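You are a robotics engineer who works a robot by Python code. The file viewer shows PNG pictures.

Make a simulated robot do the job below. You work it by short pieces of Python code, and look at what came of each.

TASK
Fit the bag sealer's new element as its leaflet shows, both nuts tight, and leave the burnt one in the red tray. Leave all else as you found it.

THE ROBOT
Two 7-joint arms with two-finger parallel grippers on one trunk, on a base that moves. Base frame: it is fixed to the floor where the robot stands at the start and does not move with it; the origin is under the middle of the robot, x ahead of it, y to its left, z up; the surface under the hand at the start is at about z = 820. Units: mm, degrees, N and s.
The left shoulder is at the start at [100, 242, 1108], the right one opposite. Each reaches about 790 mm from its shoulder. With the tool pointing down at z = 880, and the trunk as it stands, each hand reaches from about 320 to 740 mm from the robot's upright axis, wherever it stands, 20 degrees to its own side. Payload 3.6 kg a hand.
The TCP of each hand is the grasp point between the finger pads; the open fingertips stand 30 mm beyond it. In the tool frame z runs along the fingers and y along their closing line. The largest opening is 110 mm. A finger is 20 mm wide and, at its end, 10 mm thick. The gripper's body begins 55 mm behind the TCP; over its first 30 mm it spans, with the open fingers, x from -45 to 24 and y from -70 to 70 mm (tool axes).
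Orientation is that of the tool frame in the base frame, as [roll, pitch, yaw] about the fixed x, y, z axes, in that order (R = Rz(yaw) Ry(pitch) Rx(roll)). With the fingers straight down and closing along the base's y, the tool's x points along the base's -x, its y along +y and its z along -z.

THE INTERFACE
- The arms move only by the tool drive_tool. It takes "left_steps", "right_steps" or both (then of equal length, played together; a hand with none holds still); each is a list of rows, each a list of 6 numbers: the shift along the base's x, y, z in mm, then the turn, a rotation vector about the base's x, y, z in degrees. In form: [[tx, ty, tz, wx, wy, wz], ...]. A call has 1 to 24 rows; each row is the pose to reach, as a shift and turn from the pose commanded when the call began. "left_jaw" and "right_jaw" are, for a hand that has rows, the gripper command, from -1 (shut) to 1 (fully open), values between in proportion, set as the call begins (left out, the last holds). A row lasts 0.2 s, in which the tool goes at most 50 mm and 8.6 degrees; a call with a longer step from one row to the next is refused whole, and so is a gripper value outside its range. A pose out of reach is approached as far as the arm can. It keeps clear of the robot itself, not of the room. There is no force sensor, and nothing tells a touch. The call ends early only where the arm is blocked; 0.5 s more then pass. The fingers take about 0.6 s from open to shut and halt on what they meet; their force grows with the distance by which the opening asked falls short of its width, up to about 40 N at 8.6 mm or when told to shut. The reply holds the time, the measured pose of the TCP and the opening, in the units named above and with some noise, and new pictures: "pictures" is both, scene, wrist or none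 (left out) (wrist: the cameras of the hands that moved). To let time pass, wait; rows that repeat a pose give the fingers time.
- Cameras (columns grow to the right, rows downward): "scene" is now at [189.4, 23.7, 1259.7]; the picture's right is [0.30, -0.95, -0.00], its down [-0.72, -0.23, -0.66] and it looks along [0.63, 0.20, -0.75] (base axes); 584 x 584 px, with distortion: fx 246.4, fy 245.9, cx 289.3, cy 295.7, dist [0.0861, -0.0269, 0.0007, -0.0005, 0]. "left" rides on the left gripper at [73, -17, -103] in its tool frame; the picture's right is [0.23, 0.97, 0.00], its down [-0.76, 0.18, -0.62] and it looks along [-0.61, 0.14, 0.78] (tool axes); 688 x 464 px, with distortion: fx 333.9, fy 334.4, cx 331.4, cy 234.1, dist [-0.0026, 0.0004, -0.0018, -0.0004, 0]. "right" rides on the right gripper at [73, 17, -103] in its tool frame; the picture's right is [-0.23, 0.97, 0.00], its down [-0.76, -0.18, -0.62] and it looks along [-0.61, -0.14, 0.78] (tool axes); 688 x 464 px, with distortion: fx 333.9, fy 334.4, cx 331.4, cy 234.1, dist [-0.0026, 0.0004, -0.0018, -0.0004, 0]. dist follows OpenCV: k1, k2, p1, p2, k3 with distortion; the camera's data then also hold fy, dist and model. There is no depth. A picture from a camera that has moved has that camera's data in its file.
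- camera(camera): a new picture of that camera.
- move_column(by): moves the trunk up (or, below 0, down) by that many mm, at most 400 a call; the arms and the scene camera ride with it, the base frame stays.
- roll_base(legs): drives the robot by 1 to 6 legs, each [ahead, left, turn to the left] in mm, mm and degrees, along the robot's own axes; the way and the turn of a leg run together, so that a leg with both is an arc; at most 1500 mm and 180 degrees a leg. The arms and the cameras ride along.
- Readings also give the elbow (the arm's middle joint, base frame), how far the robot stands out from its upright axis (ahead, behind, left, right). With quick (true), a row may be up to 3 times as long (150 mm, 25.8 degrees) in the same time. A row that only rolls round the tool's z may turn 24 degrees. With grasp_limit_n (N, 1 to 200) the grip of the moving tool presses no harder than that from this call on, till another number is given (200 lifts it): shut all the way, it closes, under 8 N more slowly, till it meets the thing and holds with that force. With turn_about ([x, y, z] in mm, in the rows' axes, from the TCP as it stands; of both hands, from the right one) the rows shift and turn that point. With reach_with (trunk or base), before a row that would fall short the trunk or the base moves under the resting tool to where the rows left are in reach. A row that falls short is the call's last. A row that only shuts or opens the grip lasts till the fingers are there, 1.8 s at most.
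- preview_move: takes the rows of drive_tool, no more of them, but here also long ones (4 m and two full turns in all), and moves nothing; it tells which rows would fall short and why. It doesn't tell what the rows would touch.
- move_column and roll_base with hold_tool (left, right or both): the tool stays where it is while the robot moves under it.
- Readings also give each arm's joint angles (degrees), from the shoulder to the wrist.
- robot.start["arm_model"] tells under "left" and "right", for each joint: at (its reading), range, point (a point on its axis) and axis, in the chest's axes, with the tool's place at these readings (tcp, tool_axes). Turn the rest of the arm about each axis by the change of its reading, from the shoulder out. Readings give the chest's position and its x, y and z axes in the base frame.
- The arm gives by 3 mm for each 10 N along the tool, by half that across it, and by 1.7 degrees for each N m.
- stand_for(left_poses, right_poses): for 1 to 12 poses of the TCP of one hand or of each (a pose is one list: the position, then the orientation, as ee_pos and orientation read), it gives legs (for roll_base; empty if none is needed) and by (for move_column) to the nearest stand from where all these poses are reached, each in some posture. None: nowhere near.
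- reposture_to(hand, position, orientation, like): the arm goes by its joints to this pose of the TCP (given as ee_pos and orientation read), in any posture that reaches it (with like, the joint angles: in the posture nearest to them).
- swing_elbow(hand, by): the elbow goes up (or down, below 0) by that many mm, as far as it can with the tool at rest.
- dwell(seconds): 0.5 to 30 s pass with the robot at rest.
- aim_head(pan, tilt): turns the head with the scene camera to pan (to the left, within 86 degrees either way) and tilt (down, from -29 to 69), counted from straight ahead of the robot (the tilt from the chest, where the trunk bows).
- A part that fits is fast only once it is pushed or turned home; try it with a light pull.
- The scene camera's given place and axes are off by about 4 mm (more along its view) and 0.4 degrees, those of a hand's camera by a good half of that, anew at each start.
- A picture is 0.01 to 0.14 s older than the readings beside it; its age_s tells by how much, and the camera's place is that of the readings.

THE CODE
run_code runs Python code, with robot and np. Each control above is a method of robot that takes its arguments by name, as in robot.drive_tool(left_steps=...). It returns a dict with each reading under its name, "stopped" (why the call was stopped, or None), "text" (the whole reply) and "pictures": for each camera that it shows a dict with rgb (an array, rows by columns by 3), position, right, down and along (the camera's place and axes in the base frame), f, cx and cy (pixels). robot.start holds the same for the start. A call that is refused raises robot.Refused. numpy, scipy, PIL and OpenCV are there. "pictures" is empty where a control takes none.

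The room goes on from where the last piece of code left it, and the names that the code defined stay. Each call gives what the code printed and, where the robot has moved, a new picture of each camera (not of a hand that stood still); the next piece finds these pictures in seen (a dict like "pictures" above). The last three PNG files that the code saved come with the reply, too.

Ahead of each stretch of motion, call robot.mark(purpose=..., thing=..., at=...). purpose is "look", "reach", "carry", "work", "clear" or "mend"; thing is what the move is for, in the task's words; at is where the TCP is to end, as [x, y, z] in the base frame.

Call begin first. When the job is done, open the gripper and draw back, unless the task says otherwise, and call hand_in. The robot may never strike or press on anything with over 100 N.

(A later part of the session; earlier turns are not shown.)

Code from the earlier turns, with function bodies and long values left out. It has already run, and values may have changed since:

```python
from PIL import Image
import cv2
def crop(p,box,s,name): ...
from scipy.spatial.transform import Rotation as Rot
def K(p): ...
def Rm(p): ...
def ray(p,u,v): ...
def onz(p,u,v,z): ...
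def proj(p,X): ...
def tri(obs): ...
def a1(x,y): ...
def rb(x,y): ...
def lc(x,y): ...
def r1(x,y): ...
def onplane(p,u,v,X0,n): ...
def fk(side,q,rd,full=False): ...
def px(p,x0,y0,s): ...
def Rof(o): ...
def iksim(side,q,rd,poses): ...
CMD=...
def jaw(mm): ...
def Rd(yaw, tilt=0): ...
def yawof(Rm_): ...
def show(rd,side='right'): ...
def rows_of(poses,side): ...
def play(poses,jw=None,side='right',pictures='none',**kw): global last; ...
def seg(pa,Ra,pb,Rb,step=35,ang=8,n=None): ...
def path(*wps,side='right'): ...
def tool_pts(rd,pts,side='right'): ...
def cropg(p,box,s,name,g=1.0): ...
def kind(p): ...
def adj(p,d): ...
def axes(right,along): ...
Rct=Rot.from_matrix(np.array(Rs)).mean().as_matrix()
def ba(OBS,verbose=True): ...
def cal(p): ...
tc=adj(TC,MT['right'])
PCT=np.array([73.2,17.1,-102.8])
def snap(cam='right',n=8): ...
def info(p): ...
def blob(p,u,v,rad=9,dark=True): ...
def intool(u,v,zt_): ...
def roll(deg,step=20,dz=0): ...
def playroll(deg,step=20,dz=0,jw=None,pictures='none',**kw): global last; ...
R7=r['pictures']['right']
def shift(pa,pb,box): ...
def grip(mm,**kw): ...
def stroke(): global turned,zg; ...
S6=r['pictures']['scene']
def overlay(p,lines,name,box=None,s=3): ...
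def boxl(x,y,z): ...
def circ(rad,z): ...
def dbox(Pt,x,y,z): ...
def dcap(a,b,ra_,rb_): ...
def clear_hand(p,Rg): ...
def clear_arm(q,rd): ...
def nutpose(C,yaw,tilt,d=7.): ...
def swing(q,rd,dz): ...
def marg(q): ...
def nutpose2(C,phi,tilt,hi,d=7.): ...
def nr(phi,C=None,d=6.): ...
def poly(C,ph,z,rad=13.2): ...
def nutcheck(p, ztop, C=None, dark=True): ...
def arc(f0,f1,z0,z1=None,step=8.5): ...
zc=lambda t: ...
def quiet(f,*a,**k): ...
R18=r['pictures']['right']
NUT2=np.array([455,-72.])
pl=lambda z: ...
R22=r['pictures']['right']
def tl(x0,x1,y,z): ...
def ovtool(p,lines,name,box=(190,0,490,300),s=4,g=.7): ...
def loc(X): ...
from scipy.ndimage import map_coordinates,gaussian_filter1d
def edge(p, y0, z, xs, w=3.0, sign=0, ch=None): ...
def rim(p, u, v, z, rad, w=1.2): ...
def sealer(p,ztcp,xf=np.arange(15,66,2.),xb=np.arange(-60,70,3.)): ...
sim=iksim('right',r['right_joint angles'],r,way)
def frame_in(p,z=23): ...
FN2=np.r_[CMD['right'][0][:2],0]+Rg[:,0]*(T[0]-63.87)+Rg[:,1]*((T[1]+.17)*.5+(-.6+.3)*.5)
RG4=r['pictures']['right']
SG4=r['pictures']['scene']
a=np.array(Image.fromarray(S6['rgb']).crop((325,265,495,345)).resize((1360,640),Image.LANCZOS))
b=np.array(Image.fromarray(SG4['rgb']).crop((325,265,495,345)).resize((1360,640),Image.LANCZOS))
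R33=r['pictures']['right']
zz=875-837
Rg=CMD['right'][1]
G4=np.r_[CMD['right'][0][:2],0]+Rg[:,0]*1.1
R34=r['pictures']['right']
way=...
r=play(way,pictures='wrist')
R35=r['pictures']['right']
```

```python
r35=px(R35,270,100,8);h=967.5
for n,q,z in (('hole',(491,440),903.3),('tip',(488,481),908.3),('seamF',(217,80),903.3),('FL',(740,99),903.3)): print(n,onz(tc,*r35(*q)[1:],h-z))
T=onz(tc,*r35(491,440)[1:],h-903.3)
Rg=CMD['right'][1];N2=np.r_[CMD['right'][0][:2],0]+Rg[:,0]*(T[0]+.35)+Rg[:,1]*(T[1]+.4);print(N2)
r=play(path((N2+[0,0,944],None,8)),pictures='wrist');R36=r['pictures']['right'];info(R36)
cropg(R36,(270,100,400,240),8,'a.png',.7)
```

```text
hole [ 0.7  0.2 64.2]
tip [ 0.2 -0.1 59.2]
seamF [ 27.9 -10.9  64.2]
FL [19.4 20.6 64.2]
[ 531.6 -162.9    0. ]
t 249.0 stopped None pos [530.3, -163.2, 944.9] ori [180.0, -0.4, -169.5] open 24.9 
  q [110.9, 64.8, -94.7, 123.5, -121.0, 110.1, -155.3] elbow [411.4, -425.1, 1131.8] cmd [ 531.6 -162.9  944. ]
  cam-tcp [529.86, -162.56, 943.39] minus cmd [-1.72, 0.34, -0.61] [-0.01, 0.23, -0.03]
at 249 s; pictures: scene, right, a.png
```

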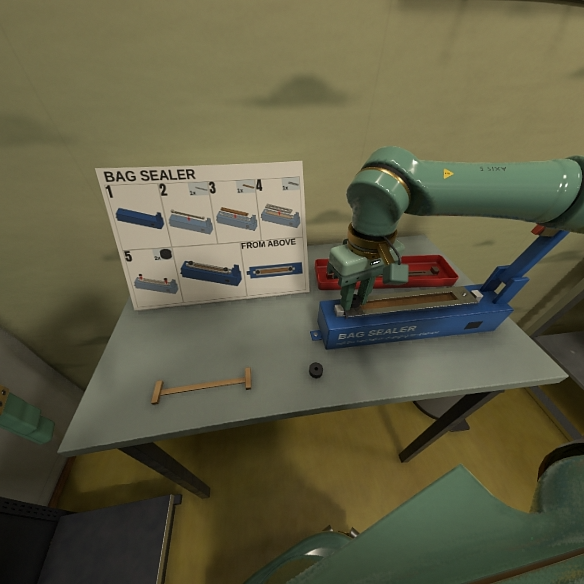

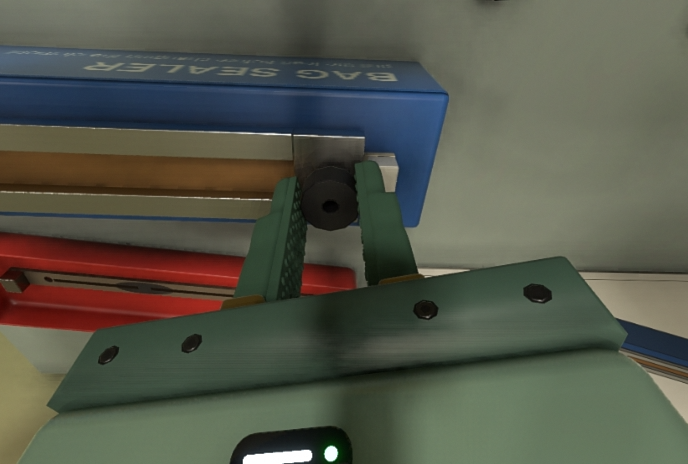

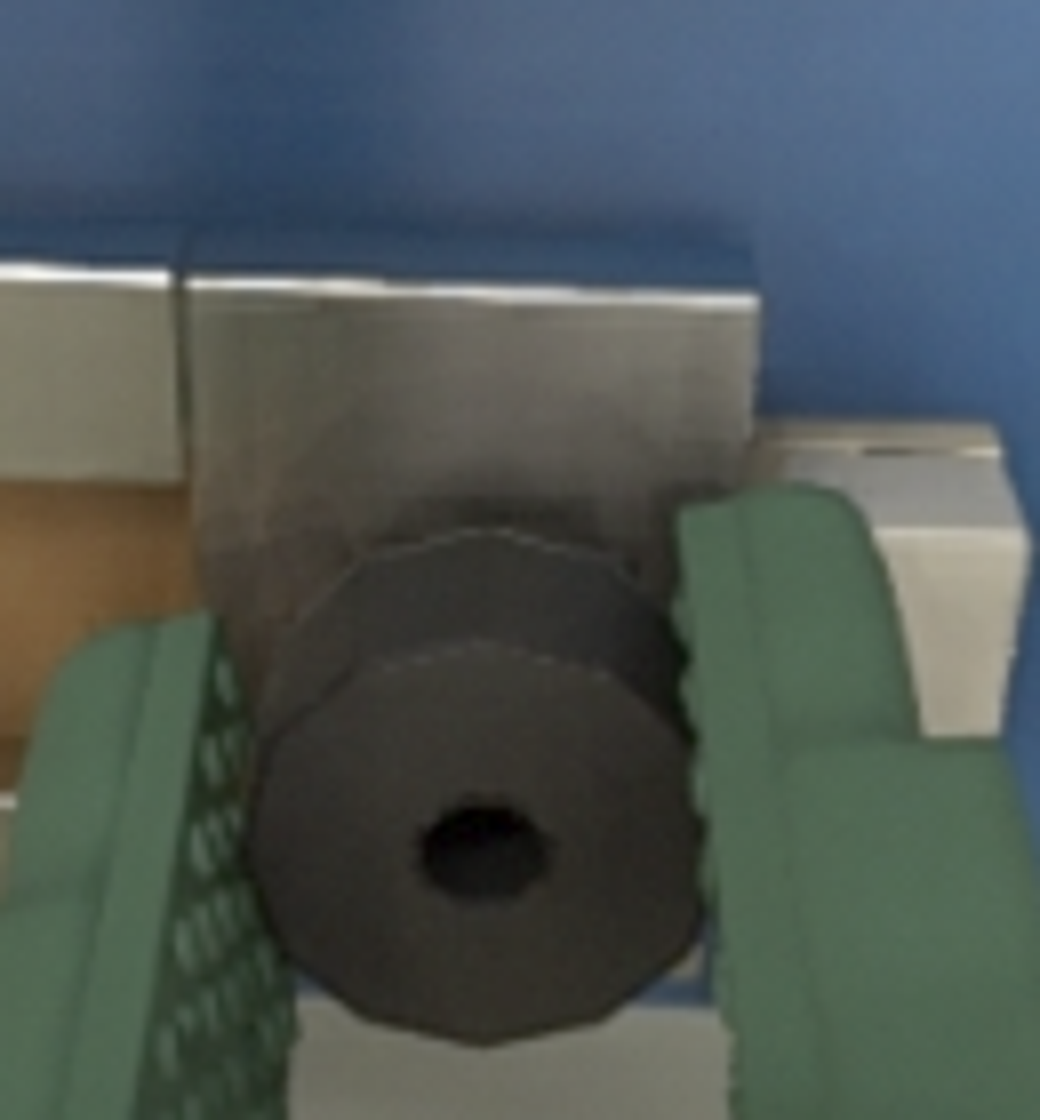

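```python
r36=px(R36,270,100,8)
for h in (943.5,944.2):
    A_=onz(tc,*r36(178,281)[1:],h-903.3);B_=onz(tc,*r36(761,300)[1:],h-903.3)
    print(h,A_,B_,np.linalg.norm(A_-B_),'stud',((A_-[27.9,-10.9,0])+(B_-[19.4,20.6,0]))/2+[.5,.1,0])
print(np.linalg.norm(onz(tc,*r35(217,80)[1:],64.2)-onz(tc,*r35(740,99)[1:],64.2)))
```

```text
943.5 [ 25.  -12.   40.2] [16.4 19.5 40.2] 32.691776868326706 stud [-2.4 -1.  40.2]
944.2 [ 24.7 -12.2  40.9] [16.1 19.6 40.9] 32.850130629163 stud [-2.7 -1.1 40.9]
32.614661542297256
at 249 s; pictures: none, as the robot has not moved
```

```python
N2=np.r_[CMD['right'][0][:2],0]+Rg[:,0]*-2.0+Rg[:,1]*-.6;print(N2)
r=play([(N2+[0,0,943],Rg)],pictures='wrist');R37=r['pictures']['right'];info(R37)
def corner_shift(pa,pb,uv,hw=9):
    u,v=int(round(uv[0])),int(round(uv[1]));s=shift(pa,pb,(u-hw,v-hw,u+hw+1,v+hw+1));return uv[0]+s[0],uv[1]+s[1],s[2]
def studL(p,h):
    a=corner_shift(R36,p,r36(178,281)[1:]);b=corner_shift(R36,p,r36(761,300)[1:]);print(a,b)
    A_=onz(tc,*a[:2],h-903.3);B_=onz(tc,*b[:2],h-903.3);print(np.linalg.norm(A_-B_),'stud',((A_-[27.9,-10.9,0])+(B_-[19.4,20.6,0]))/2+[.5,.1,0])
studL(R37,942.7)
cropg(R37,(270,100,400,240),8,'a.png',.7)
```

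```text
[ 533.7 -163.1   -0. ]
t 249.5 stopped None pos [530.9, -163.5, 943.1] ori [179.9, -0.3, -169.5] open 24.9 
  q [110.9, 64.6, -94.8, 122.9, -121.0, 110.0, -155.7] elbow [405.7, -423.6, 1130.5] cmd [ 533.7 -163.1  943. ]
  cam-tcp [531.86, -163.69, 942.31] minus cmd [-1.79, -0.56, -0.69] [-0.05, 0.45, 0.01]
(np.float64(305.64), np.float64(129.695), 0.9) (np.float64(365.835), np.float64(131.69), 0.93)
26.603549607632036 stud [-0.6  2.9 39.4]
at 250 s; pictures: scene, a.png
```

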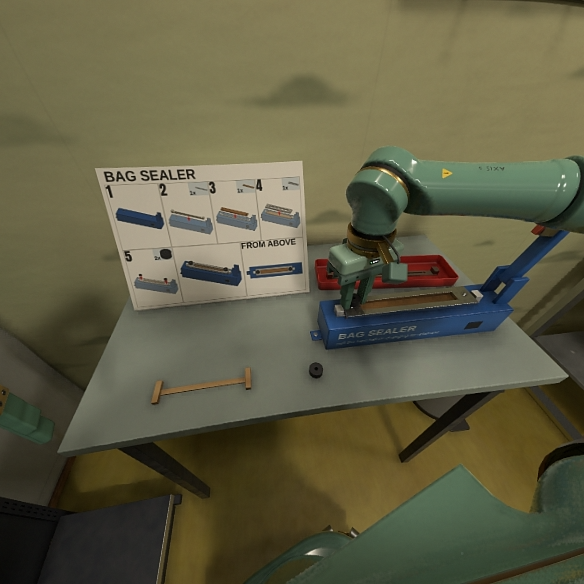

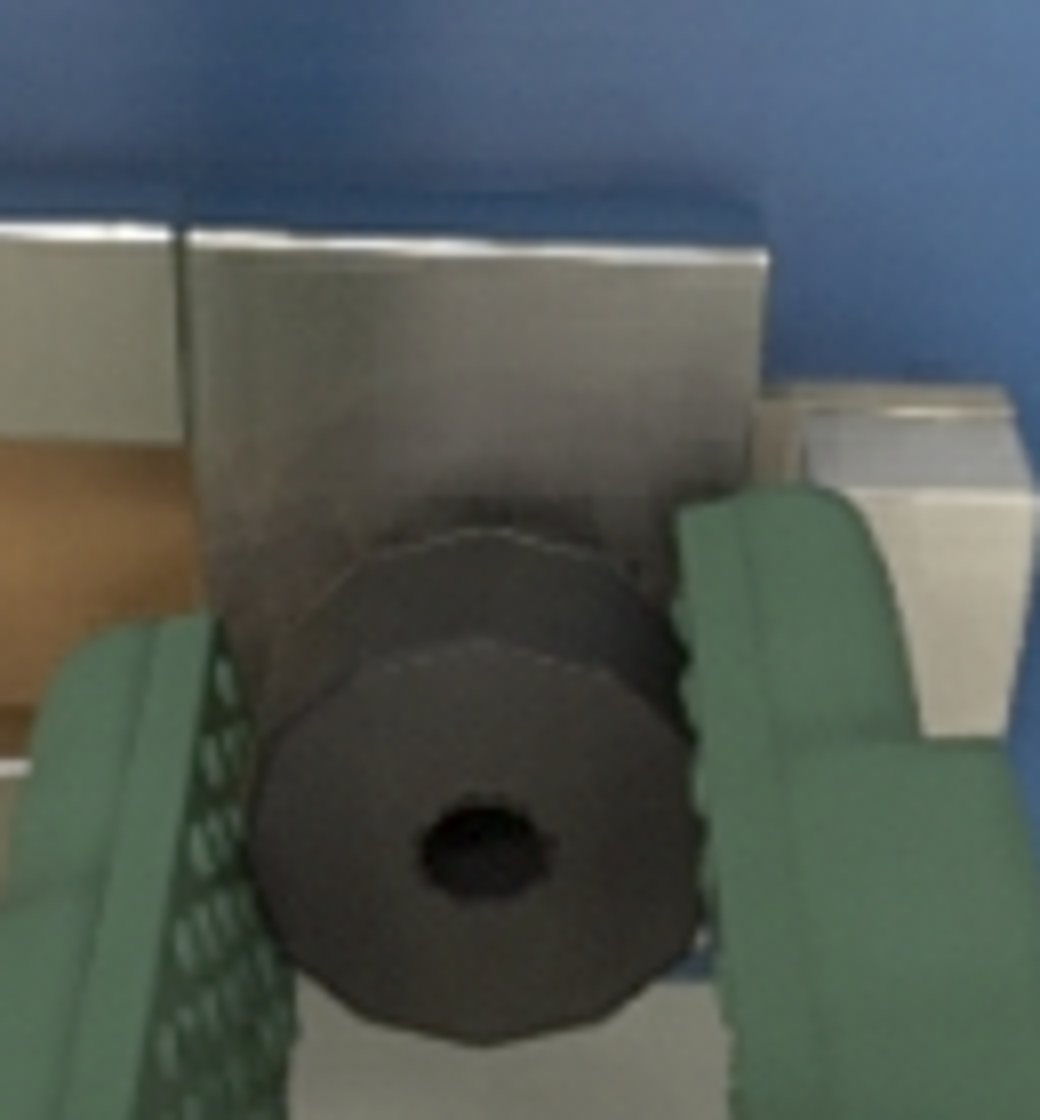

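```python
r37=px(R37,270,100,8);h=942.7
A_=onz(tc,*r37(178,235)[1:],h-903.3);B_=onz(tc,*r37(768,255)[1:],h-903.3);St=((A_-[27.9,-10.9,0])+(B_-[19.4,20.6,0]))/2+[.5,.1,0];print(np.linalg.norm(A_-B_),St)
N3=np.r_[CMD['right'][0][:2],0]+Rg[:,0]*(St[0]+.35)*.8+Rg[:,1]*(St[1]+.4)*.8;print(N3)
robot.mark(purpose="work",thing="left nut",at=[N3[0],N3[1],937])
r=play(path((N3+[0,0,938],None,2.5)),pictures='wrist');R38=r['pictures']['right'];info(R38);print(blob(R38,330,205,12))
cropg(R38,(270,100,400,240),8,'a.png',.7)
```

```text
32.54435309329845 [ 0.4 -0.1 39.4]
[ 533.1 -163.     0. ]
t 250.3 stopped None pos [532.3, -163.0, 940.3] ori [180.0, -0.2, -169.4] open 24.9 
  q [110.4, 64.6, -94.9, 123.0, -121.2, 109.5, -155.3] elbow [408.1, -424.7, 1130.9] cmd [ 533.1 -163.   938. ]
  cam-tcp [533.0, -163.82, 940.5] minus cmd [-0.06, -0.83, 2.5] [-0.05, 0.16, 0.06]
(np.float64(329.6746274808374), np.float64(204.70781216905473))
at 250 s; pictures: scene, a.png
```

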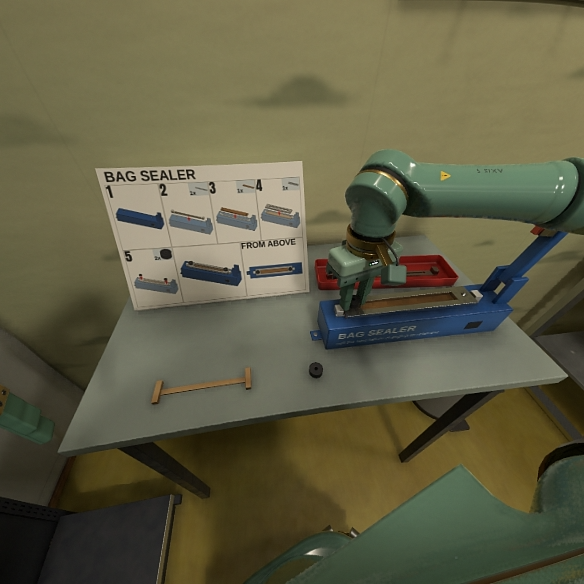

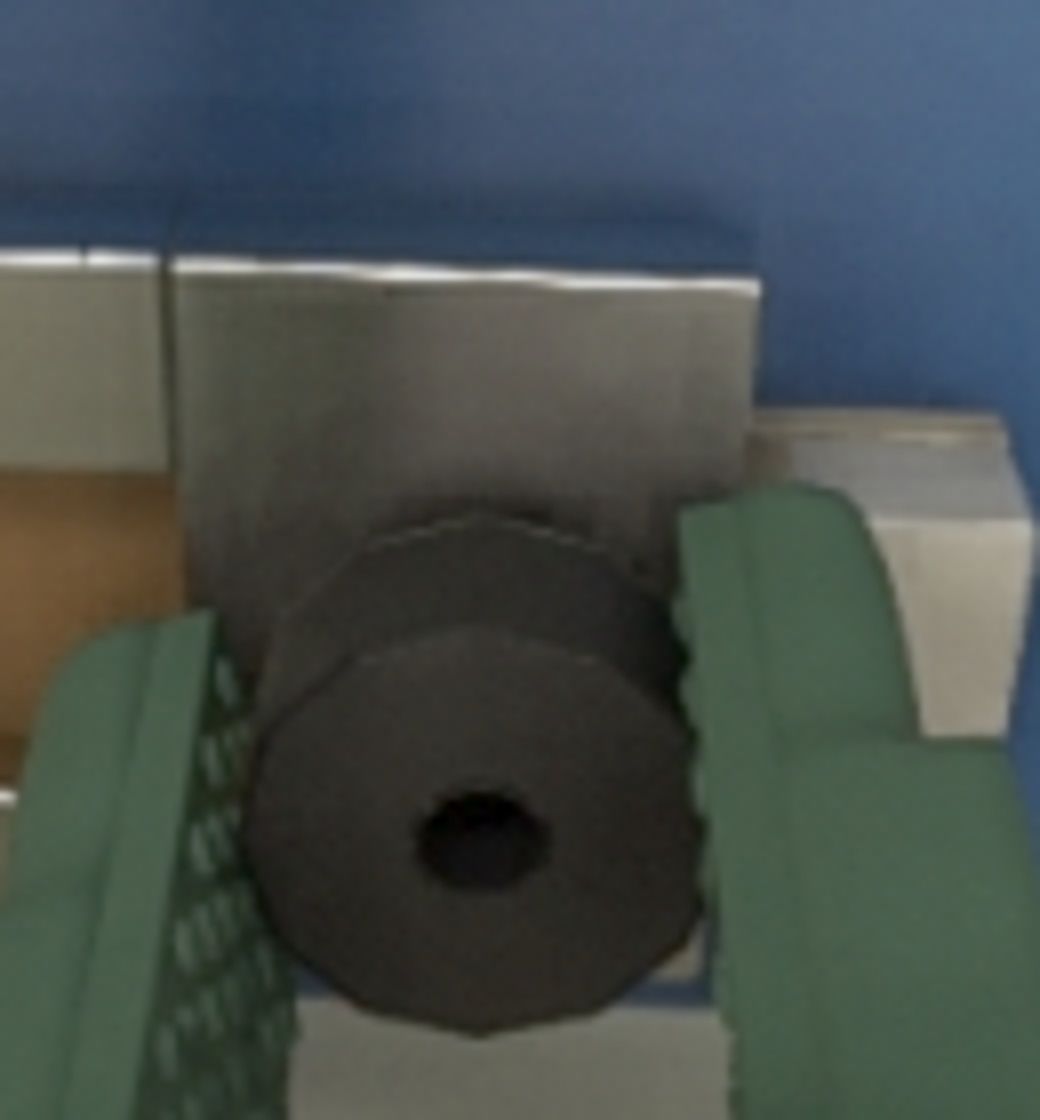

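```python
r=playroll(-300,step=20,dz=-.5,pictures='wrist');R39=r['pictures']['right'];info(R39);z0=r['right_ee_pos'][2];print(blob(R39,330,205,12))
r=play([(np.r_[CMD['right'][0][:2],943.2],CMD['right'][1])],pictures='wrist');R40=r['pictures']['right'];info(R40);print('rise',r['right_ee_pos'][2]-z0,shift(R39,R40,(400,150,450,230)))
cropg(R40,(230,110,450,290),5,'a.png',.7)
```

```text
t 253.7 stopped None pos [531.7, -163.2, 939.7] ori [179.8, -0.1, -109.4] open 24.9 
  q [78.9, 60.9, -57.2, 123.1, -143.2, 134.4, 130.1] elbow [409.8, -415.5, 1051.7] cmd [ 533.1 -163.   937.5]
  cam-tcp [532.57, -164.25, 938.71] minus cmd [-0.49, -1.26, 1.21] [-0.11, 0.23, 0.16]
(np.float64(329.99217969476695), np.float64(205.33548075929306))
t 254.2 stopped None pos [531.7, -163.2, 939.7] ori [179.7, -0.1, -109.4] open 24.9 
  q [79.1, 60.9, -57.2, 123.4, -143.2, 134.6, 130.2] elbow [409.8, -415.5, 1051.7] cmd [ 533.1 -163.   943.2]
  cam-tcp [532.53, -164.26, 938.74] minus cmd [-0.53, -1.27, -4.46] [-0.16, 0.26, 0.15]
rise 0.0 (np.float64(-0.01), np.float64(-0.01), 1.0)
at 254 s; pictures: scene, right, a.png
```

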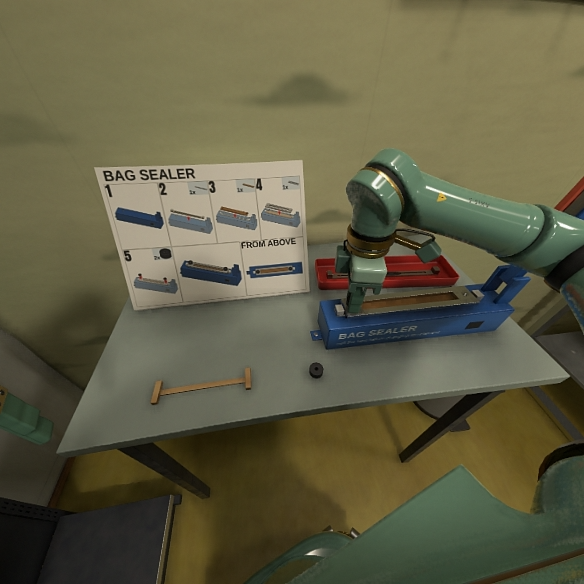

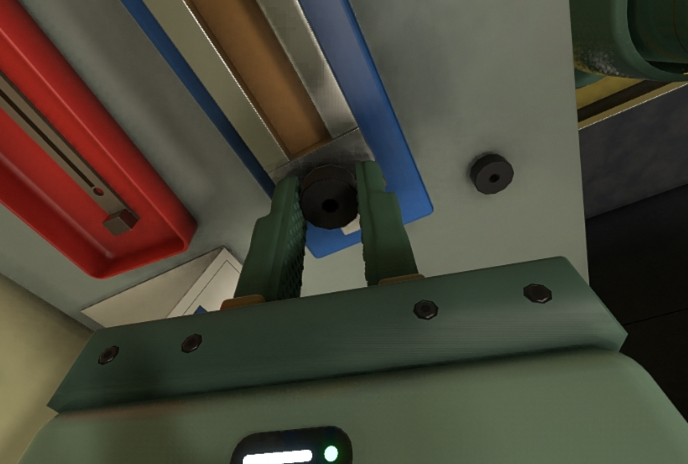

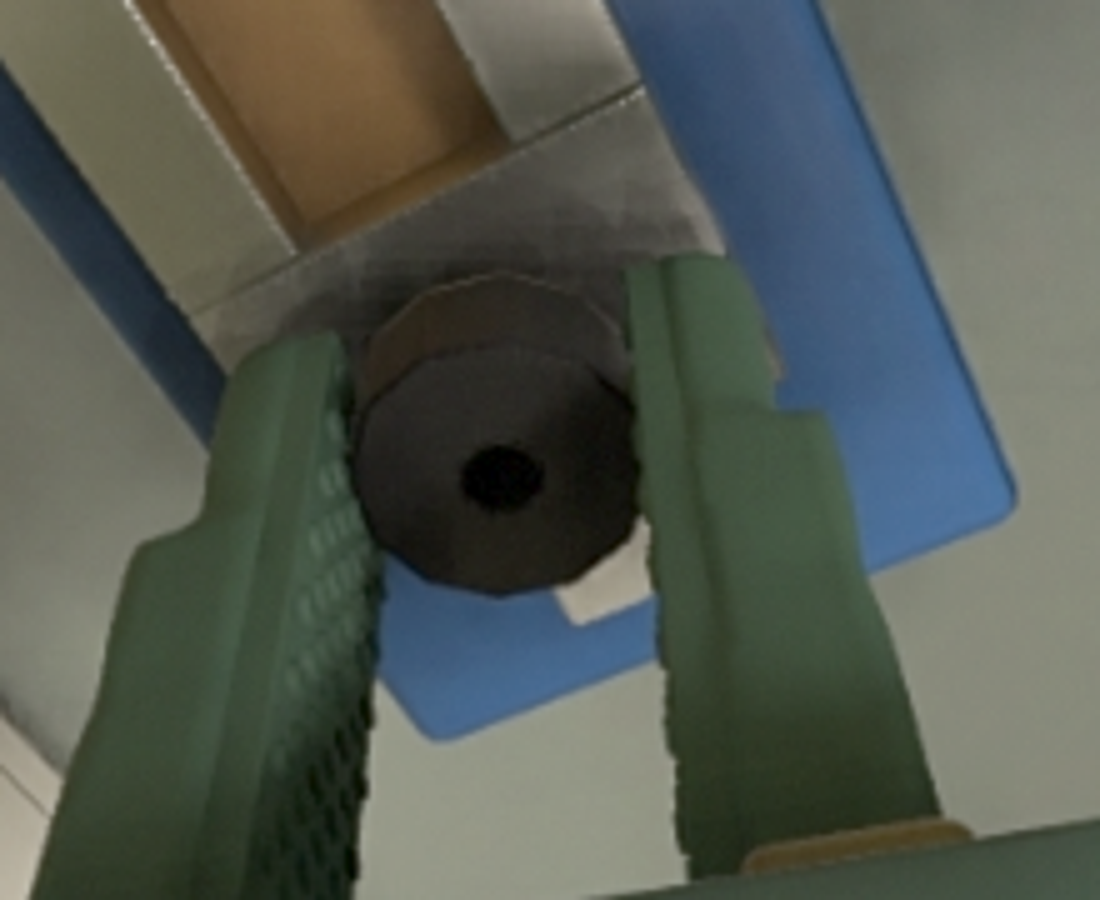

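```python
tL=300
def lag(r): return round(float(Rot.from_matrix(Rof(r['right_orientation'])@CMD['right'][1].T).as_rotvec(degrees=True)[2]),2)
for i in range(3):
    quiet(grip,38)
    r=quiet(playroll,300,step=23.5,dz=(940.3-tL/360)-CMD['right'][0][2])
    r=quiet(grip,0,pictures='wrist');o1=r['right_opening'];b=blob(r['pictures']['right'],330,205,12);z1=r['right_ee_pos'][2]
    r=quiet(playroll,-300,step=20,dz=-1.2,pictures='wrist');tL+=300
    print(tL,r['stopped'],o1,r['right_opening'],'lag',lag(r),'z',z1,r['right_ee_pos'],np.round(b,1),np.round(blob(r['pictures']['right'],330,205,12),1),r['right_elbow'],round(clear_arm(r['right_joint angles'],r)))
    if r['stopped'] or abs(lag(r))>1 or r['right_opening']>25.6: break
R41=r['pictures']['right'];print(shift(R7,R41,(400,150,450,230)),shift(R7,R39,(400,150,450,230)))
cropg(R41,(230,110,450,290),5,'a.png',.7)
```

```text
600 None 25.1 25.1 lag -0.5 z 939.7 [532.8, -162.8, 937.8] [329.6 204.6] [330.2 205.2] [410.0, -416.7, 1054.7] 33
900 None 25.3 25.3 lag -0.1 z 938.8 [531.1, -163.1, 937.8] [329.3 203.5] [329.9 204. ] [409.9, -416.2, 1053.3] 33
1200 None 25.1 25.1 lag -0.2 z 938.2 [531.5, -161.7, 937.1] [329.4 203.5] [329.9 204. ] [409.8, -417.0, 1056.9] 34
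(np.float64(-0.35), np.float64(-1.78), 0.99) (np.float64(-2.03), np.float64(-2.99), 0.99)
at 277 s; pictures: scene, a.png
```

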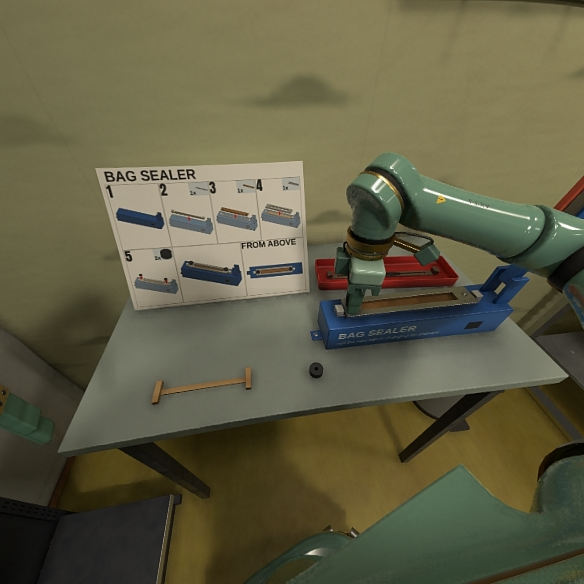

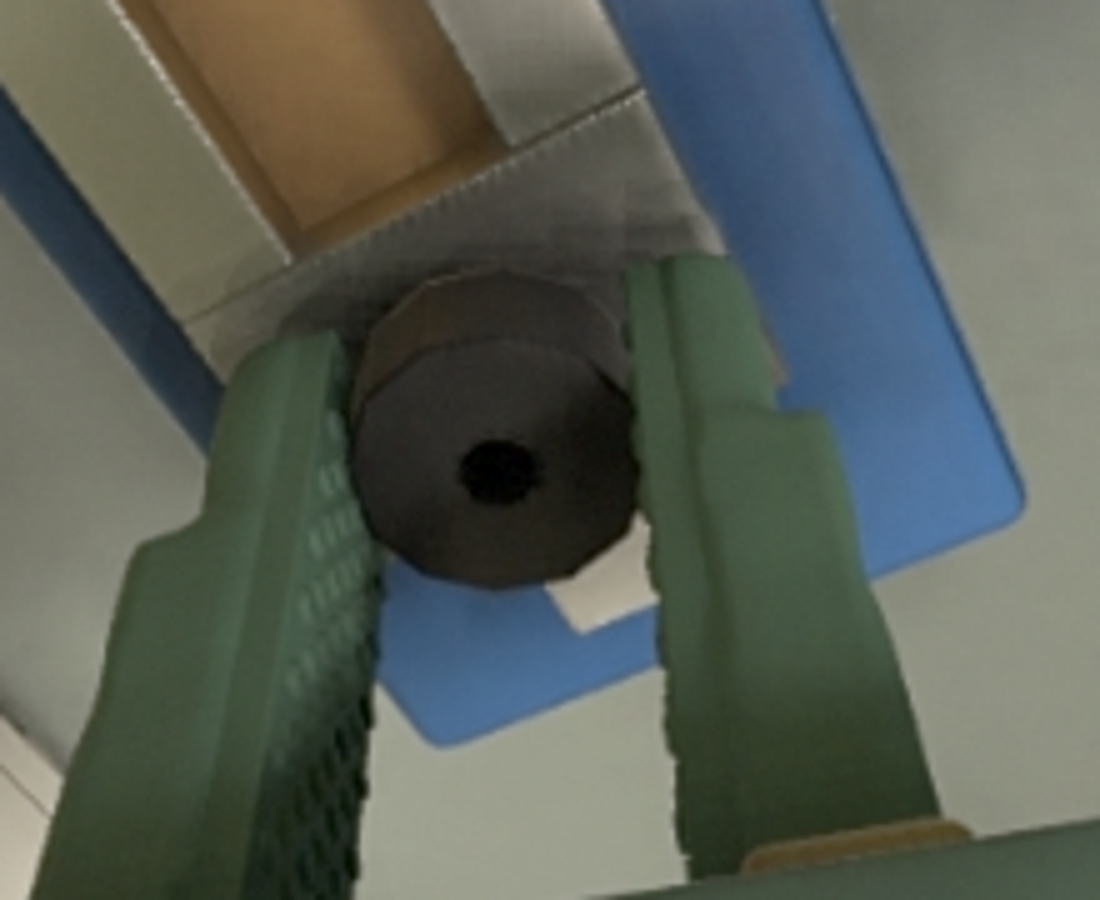

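```python
def phase(p,Rt=None,ztool=16.3,guess=(330,204.5)):
    # turn of the 12-sided nut in the tool frame (0 = flats to the pads)
    img=cv2.GaussianBlur(p['rgb'].astype(np.float32)**.6,(0,0),.6)
    if Rt is None: Rt=np.diag([1.,-1,-1])
    ex=Rt.T@np.array([Rt[0,0],Rt[1,0],0]);ex/=np.linalg.norm(ex);ey=np.array([0,1.,0])
    C0=onz(tc,*guess,ztool);best=[]
    th=np.radians(np.r_[np.arange(-60,61,3),np.arange(120,241,3)])
    def sc(x):
        ph,dx,dy,ap=x;a=(np.degrees(th)-ph+15)%30-15;rr=ap/np.cos(np.radians(a));d=np.cos(th)[:,None]*ex+np.sin(th)[:,None]*ey;C=C0+dx*ex+dy*ey
        o=proj(tc,C+d*(rr+.25)[:,None]);i=proj(tc,C+d*(rr-.25)[:,None])
        g=np.stack([map_coordinates(img[...,c],[o[:,1],o[:,0]],order=1)-map_coordinates(img[...,c],[i[:,1],i[:,0]],order=1) for c in range(3)],1)
        return -np.sqrt(np.linalg.norm(g,axis=1)).mean()
    from scipy.optimize import minimize
    for ph in (-10,0,10):
        s=minimize(sc,[ph,0,0,12.8],method='Nelder-Mead',options=dict(initial_simplex=np.array([[ph,0,0,12.8],[ph+5,0,0,12.8],[ph,.3,0,12.8],[ph,0,.3,12.8],[ph,0,0,13.1]]),maxfev=250));best.append((s.fun,s.x))
    x=min(best,key=lambda b:b[0])[1];return round((x[0]+15)%30-15,1)
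quiet(grip,38)
r=quiet(playroll,300,step=23.5,dz=936.9-CMD['right'][0][2])
r=grip(0,pictures='wrist');print(phase(r['pictures']['right']),lag(r))
PL=[]
for d in (170,25,25,25,25,25):
    r=quiet(playroll,-d,step=20 if d>30 else 12.5,dz=-d/360,pictures='wrist');tL+=d;p=r['pictures']['right'];PL.append(p);ph=phase(p)
    print(tL,r['stopped'],r['right_opening'],'lag',lag(r),'phase',ph,r['right_ee_pos'])
    if r['stopped'] or abs(lag(r))>1.0 or r['right_opening']>25.6: break
Image.fromarray(np.hstack([np.array(Image.fromarray((255*(p['rgb']/255.)**.6).astype(np.uint8)).crop((290,155,370,245)).resize((400,450),Image.BICUBIC)) for p in PL[-4:]])).save('a.png')
```

```text
t 281.3 stopped None pos [532.0, -162.7, 937.2] ori [179.8, 0.0, -169.6] open 25.2 
  q [111.8, 64.7, -97.1, 123.3, -120.5, 107.5, -154.2] elbow [409.5, -425.2, 1131.3] cmd [ 533.1 -163.   936.9]
0.6 -0.0
1370 None 25.2 lag -0.1 phase 1.0 [530.7, -162.1, 937.4]
1395 None 25.2 lag 0.1 phase 0.3 [530.7, -161.9, 937.3]
1420 None 25.2 lag 0.0 phase 0.7 [530.8, -161.7, 937.2]
1445 None 25.2 lag 0.2 phase 0.6 [531.0, -161.6, 937.2]
1470 None 25.3 lag 0.8 phase 0.4 [531.5, -162.3, 936.8]
1495 None 25.8 lag 0.6 phase -12.8 [531.4, -162.8, 936.9]
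at 287 s; pictures: scene, right, a.png
```

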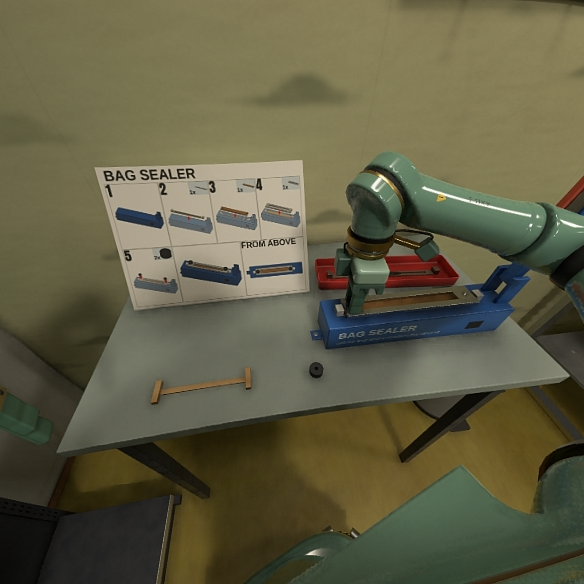

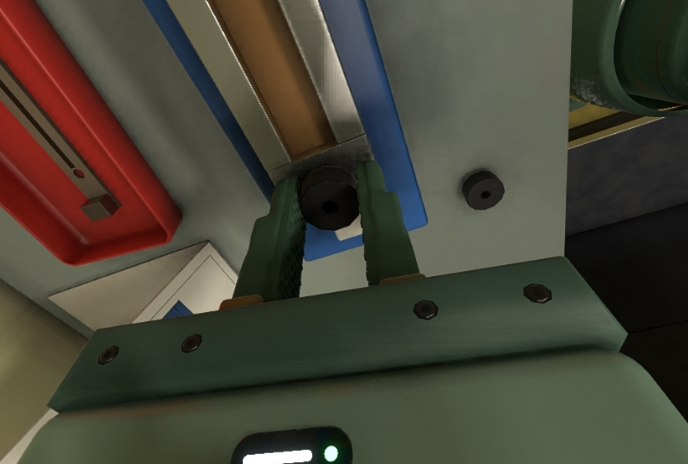

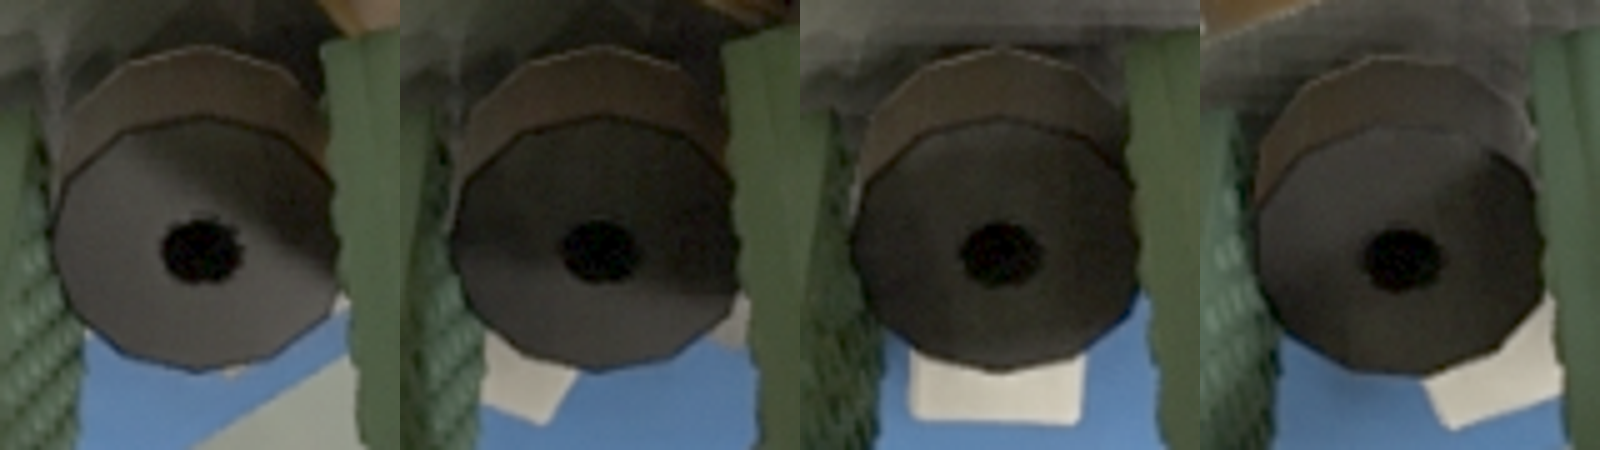

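```python
robot.mark(purpose="clear",thing="left nut",at=[533,-163,967])
r=grip(42,pictures='wrist');R42=r['pictures']['right'];print(phase(R42),blob(R42,330,205,12))
r=playroll(92,step=23.5,dz=31)
c33=cal(R33);N2p=onz(c33,*blob(R33,203.5,210,11),837);print(N2p)
NUT2=np.array([453.6,-72.]);pl=lambda z:nr(5,[NUT2[0],NUT2[1],z])
robot.mark(purpose="reach",thing="right nut",at=list(map(float,pl(832)[0])))
way=path(([490,-105,960],Rd(42,6),30),(pl(900)[0],Rd(80,18),30),(pl(856)[0],pl(0)[1],16))
sim=iksim('right',r['right_joint angles'],r,way);print([int(clear_arm(q,r)) for q,e in sim],sim[-1])
print(robot.preview_move(right_steps=rows_of(way,'right'))['text'],len(way))
```

```text
t 287.9 stopped None pos [533.4, -163.5, 935.3] ori [179.7, -0.1, -104.6] open 42.1 
  q [80.8, 61.6, -60.1, 122.9, -140.9, 131.5, 127.1] elbow [409.6, -417.2, 1054.8] cmd [ 533.1 -163.   936.1]
-11.0 (np.float64(334.0457343887423), np.float64(205.58106127235413))
Traceback (most recent call last):
  File "code83", line 4, in <module>
    r=playroll(92,step=23.5,dz=31)
  File "code20", line 12, in playroll
    last=robot.drive_tool(**a,**kw)
Refused: row 1 steps farther than a row can; nothing moved
at 288 s; pictures: scene, right
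```

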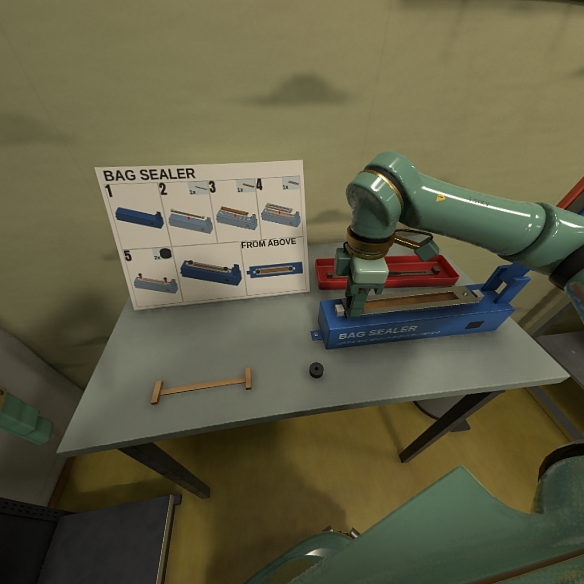

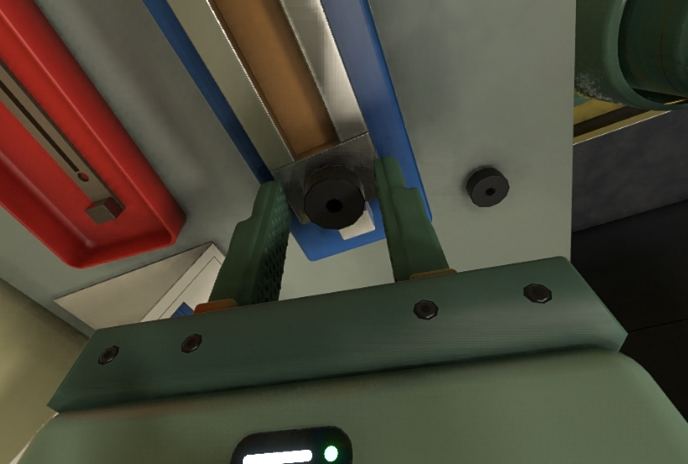

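```python
c33=cal(R33);N2p=onz(c33,*blob(R33,203.5,210,11),837);print(N2p)
NUT2=np.array([453.8,-72.]);pl=lambda z:nr(5,[NUT2[0],NUT2[1],z])
way=path(([533,-163,962],Rd(-80),10,8.4),([512,-130,972],Rd(-5),30,8.4),([474,-85,950],Rd(50,8),30,8.4),(pl(880)[0],Rd(82,19),30,8.4),(pl(853)[0],pl(0)[1],16))
sim=iksim('right',r['right_joint angles'],r,way);print([int(clear_arm(q,r)) for q,e in sim],sim[-1],len(way))
pv=robot.preview_move(right_steps=rows_of(way[2::3]+way[-1:],'right'))['text'];print(pv)
```

```text
[453.4 -70.2 837. ]
[29, 29, 28, 27, 26, 25, 24, 23, 23, 22, 22, 21, 21, 21, 23, 25, 29, 34, 41, 50, 61, 73, 87, 101, 109, 116] (array([ 106.2,   31.1, -105. ,  124.3, -131.8,  122.4,  -27.3]), array([ 500.4, -269.9, 1116.4])) 26
right hand would fall short: row 8, 9 (row 8: joint 5, 7 at its end (1 is at the shoulder); short by 16.0 mm and 145.0 degrees; another posture of the arm reaches the last pose; with reach_with the robot looks for a place from which the rows are in reach)
at 288 s; pictures: scene
```

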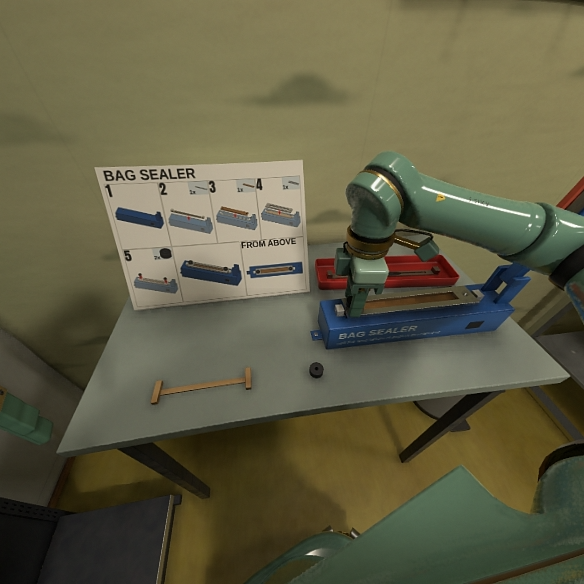

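```python
robot.mark(purpose="reach",thing="right nut",at=list(map(float,pl(832)[0])))
w1,w2=way[:19],way[19:]
pv=robot.preview_move(right_steps=rows_of(w1,'right'))['text'];print(pv)
if pv.startswith('every'):
    r=play(w1,pictures='both');R43=r['pictures']['right'];S14=r['pictures']['scene']
    pv=robot.preview_move(right_steps=rows_of(w2,'right'))['text'];print(pv)
    if pv.startswith('every'):
        r=play(w2,jw=40,pictures='wrist');R44=r['pictures']['right'];info(R44);Y=nutcheck(R44,837,C=np.r_[NUT2,0]);cropg(R44,(230,110,450,290),5,'a.png',.7)
```

```text
every row is in reach
t 292.2 stopped None pos [473.5, -84.6, 951.1] ori [179.8, 8.0, 49.9] open 42.1 
  q [104.6, 47.6, -85.6, 126.7, -123.9, 124.4, -1.3] elbow [465.9, -352.1, 1120.4] cmd [474. -85. 950.]
every row is in reach
t 294.0 stopped None pos [451.6, -63.8, 875.8] ori [179.8, 22.1, 90.4] open 39.8 
  q [106.6, 30.9, -105.5, 124.8, -131.5, 122.0, -26.6] elbow [498.0, -269.3, 1119.7] cmd [453.7 -63.  875.3]
  cam-tcp [453.81, -63.14, 875.63] minus cmd [0.07, -0.13, 0.37] [-0.1, -0.24, 0.09]
  nut px 326.24 165.55 seen at (cmd frame) [453.46, -70.13, 837.0] off [-0.34, 1.87, 0.0]
at 294 s; pictures: scene, right, a.png
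```

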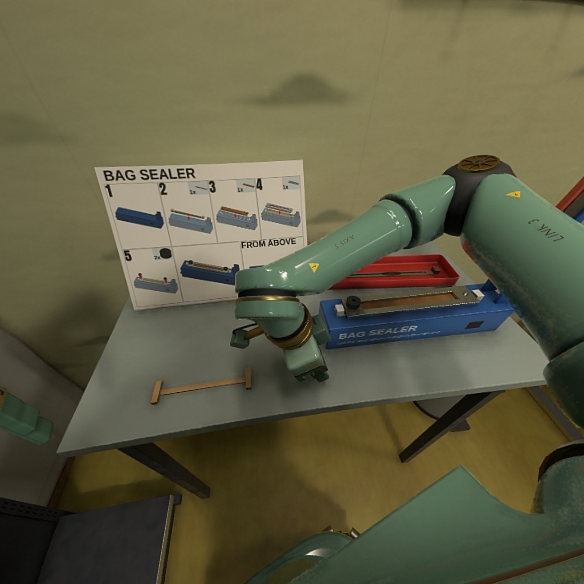

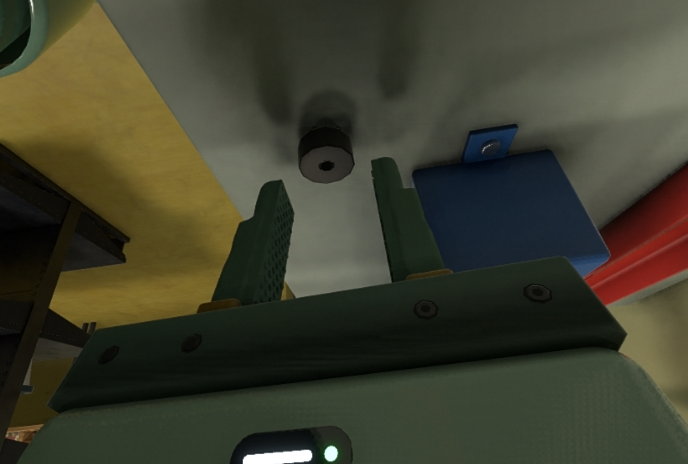

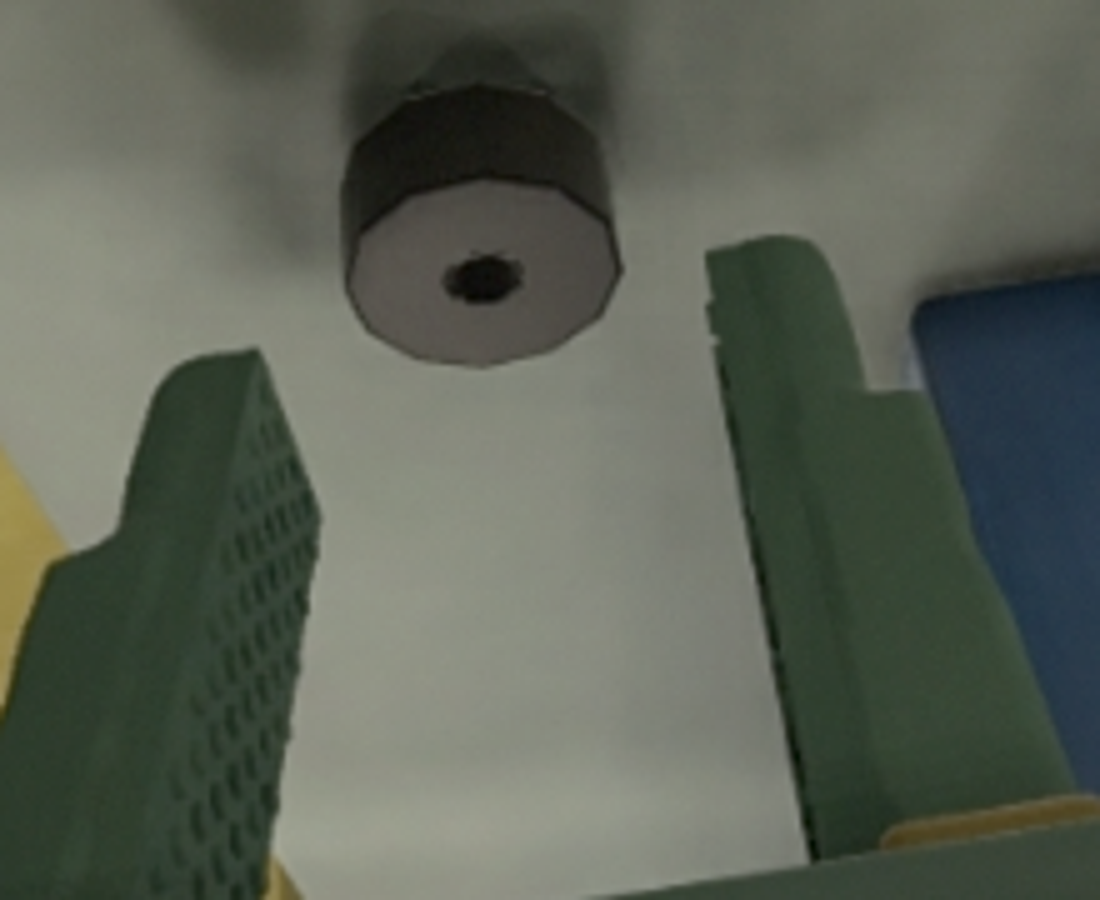

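```python
NUT2=np.array([453.7,-70.8])
r=play(path((pl(831.8)[0],None,8)),pictures='wrist');nutcheck(r['pictures']['right'],837,C=np.r_[NUT2,0])
robot.mark(purpose="carry",thing="right nut",at=list(map(float,nr(80,[513.2,-393.3,919])[0])))
r=grip(0,pictures='wrist');R45=r['pictures']['right'];print(blob(R45,330,204,11))
CR=np.array([513.2,-393.3,915.]);ph,Rh=nr(80,[CR[0],CR[1],926])
way=path((pl(865)[0],None,17),(pl(920)[0]+[3,-12,0],None,30),([495,-210,968],nr(25)[1]),(ph+[-3,40,16],nr(66)[1]),(ph+[0,4,6],Rh,22),(ph,None))
sim=iksim('right',r['right_joint angles'],r,way);print([int(clear_arm(q,r)) for q,e in sim],[int(clear_hand(*w)) for w in way[-5:]],sim[-1],len(way))
pv=robot.preview_move(right_steps=rows_of(way,'right'))['text'];print(pv)
if pv.startswith('every') and min(clear_arm(q,r) for q,e in sim)>15:
    r=play(way,pictures='both');R46=r['pictures']['right'];info(R46);print(blob(R46,330,204,11))
    Image.fromarray(np.hstack([np.array(Image.fromarray((255*(p['rgb']/255.)**.7).astype(np.uint8)).crop((270,110,380,230)).resize((770,840),Image.BICUBIC)) for p in (R18,R46)])).save('a.png')
```

```text
t 294.9 stopped None pos [451.5, -62.1, 853.6] ori [179.8, 22.2, 90.3] open 39.8 
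  q [104.0, 30.4, -107.0, 123.8, -133.5, 120.1, -25.1] elbow [500.1, -264.9, 1105.9] cmd [453.6 -61.8 854.1]
  nut px 332.2 202.14 seen at (cmd frame) [454.34, -68.93, 837.0] off [0.64, 1.87, 0.0]
t 295.5 stopped None pos [452.0, -61.9, 853.3] ori [179.8, 22.2, 90.4] open 25.3 
  q [104.0, 30.3, -107.1, 123.6, -133.5, 120.0, -25.2] elbow [504.0, -265.0, 1107.9] cmd [453.6 -61.8 854.1]
(np.float64(330.6469785816784), np.float64(203.87852321646855))
[118, 119, 113, 108, 84, 61, 45, 39, 47, 65, 87, 99, 106, 105, 95, 72, 51, 47] [71, 45, 27, 16, 14] (array([ 149.6,  114.9, -120.1,  131.9, -151.4,  119.2, -176.6]), array([ 195.9, -495.7, 1018.5])) 18
every row is in reach
t 299.7 stopped None pos [502.0, -392.3, 949.0] ori [179.9, 22.0, 165.1] open 25.3 
  q [126.7, 111.7, -104.0, 132.1, -140.4, 105.2, -166.1] elbow [182.5, -504.7, 1063.9] cmd [ 504.5 -391.   948.3]
  cam-tcp [503.35, -391.77, 947.51] minus cmd [-1.16, -0.75, -0.74] [0.04, 0.03, -0.16]
(np.float64(330.4600832012678), np.float64(203.88589540412045))
at 300 s; pictures: scene, right, a.png
```

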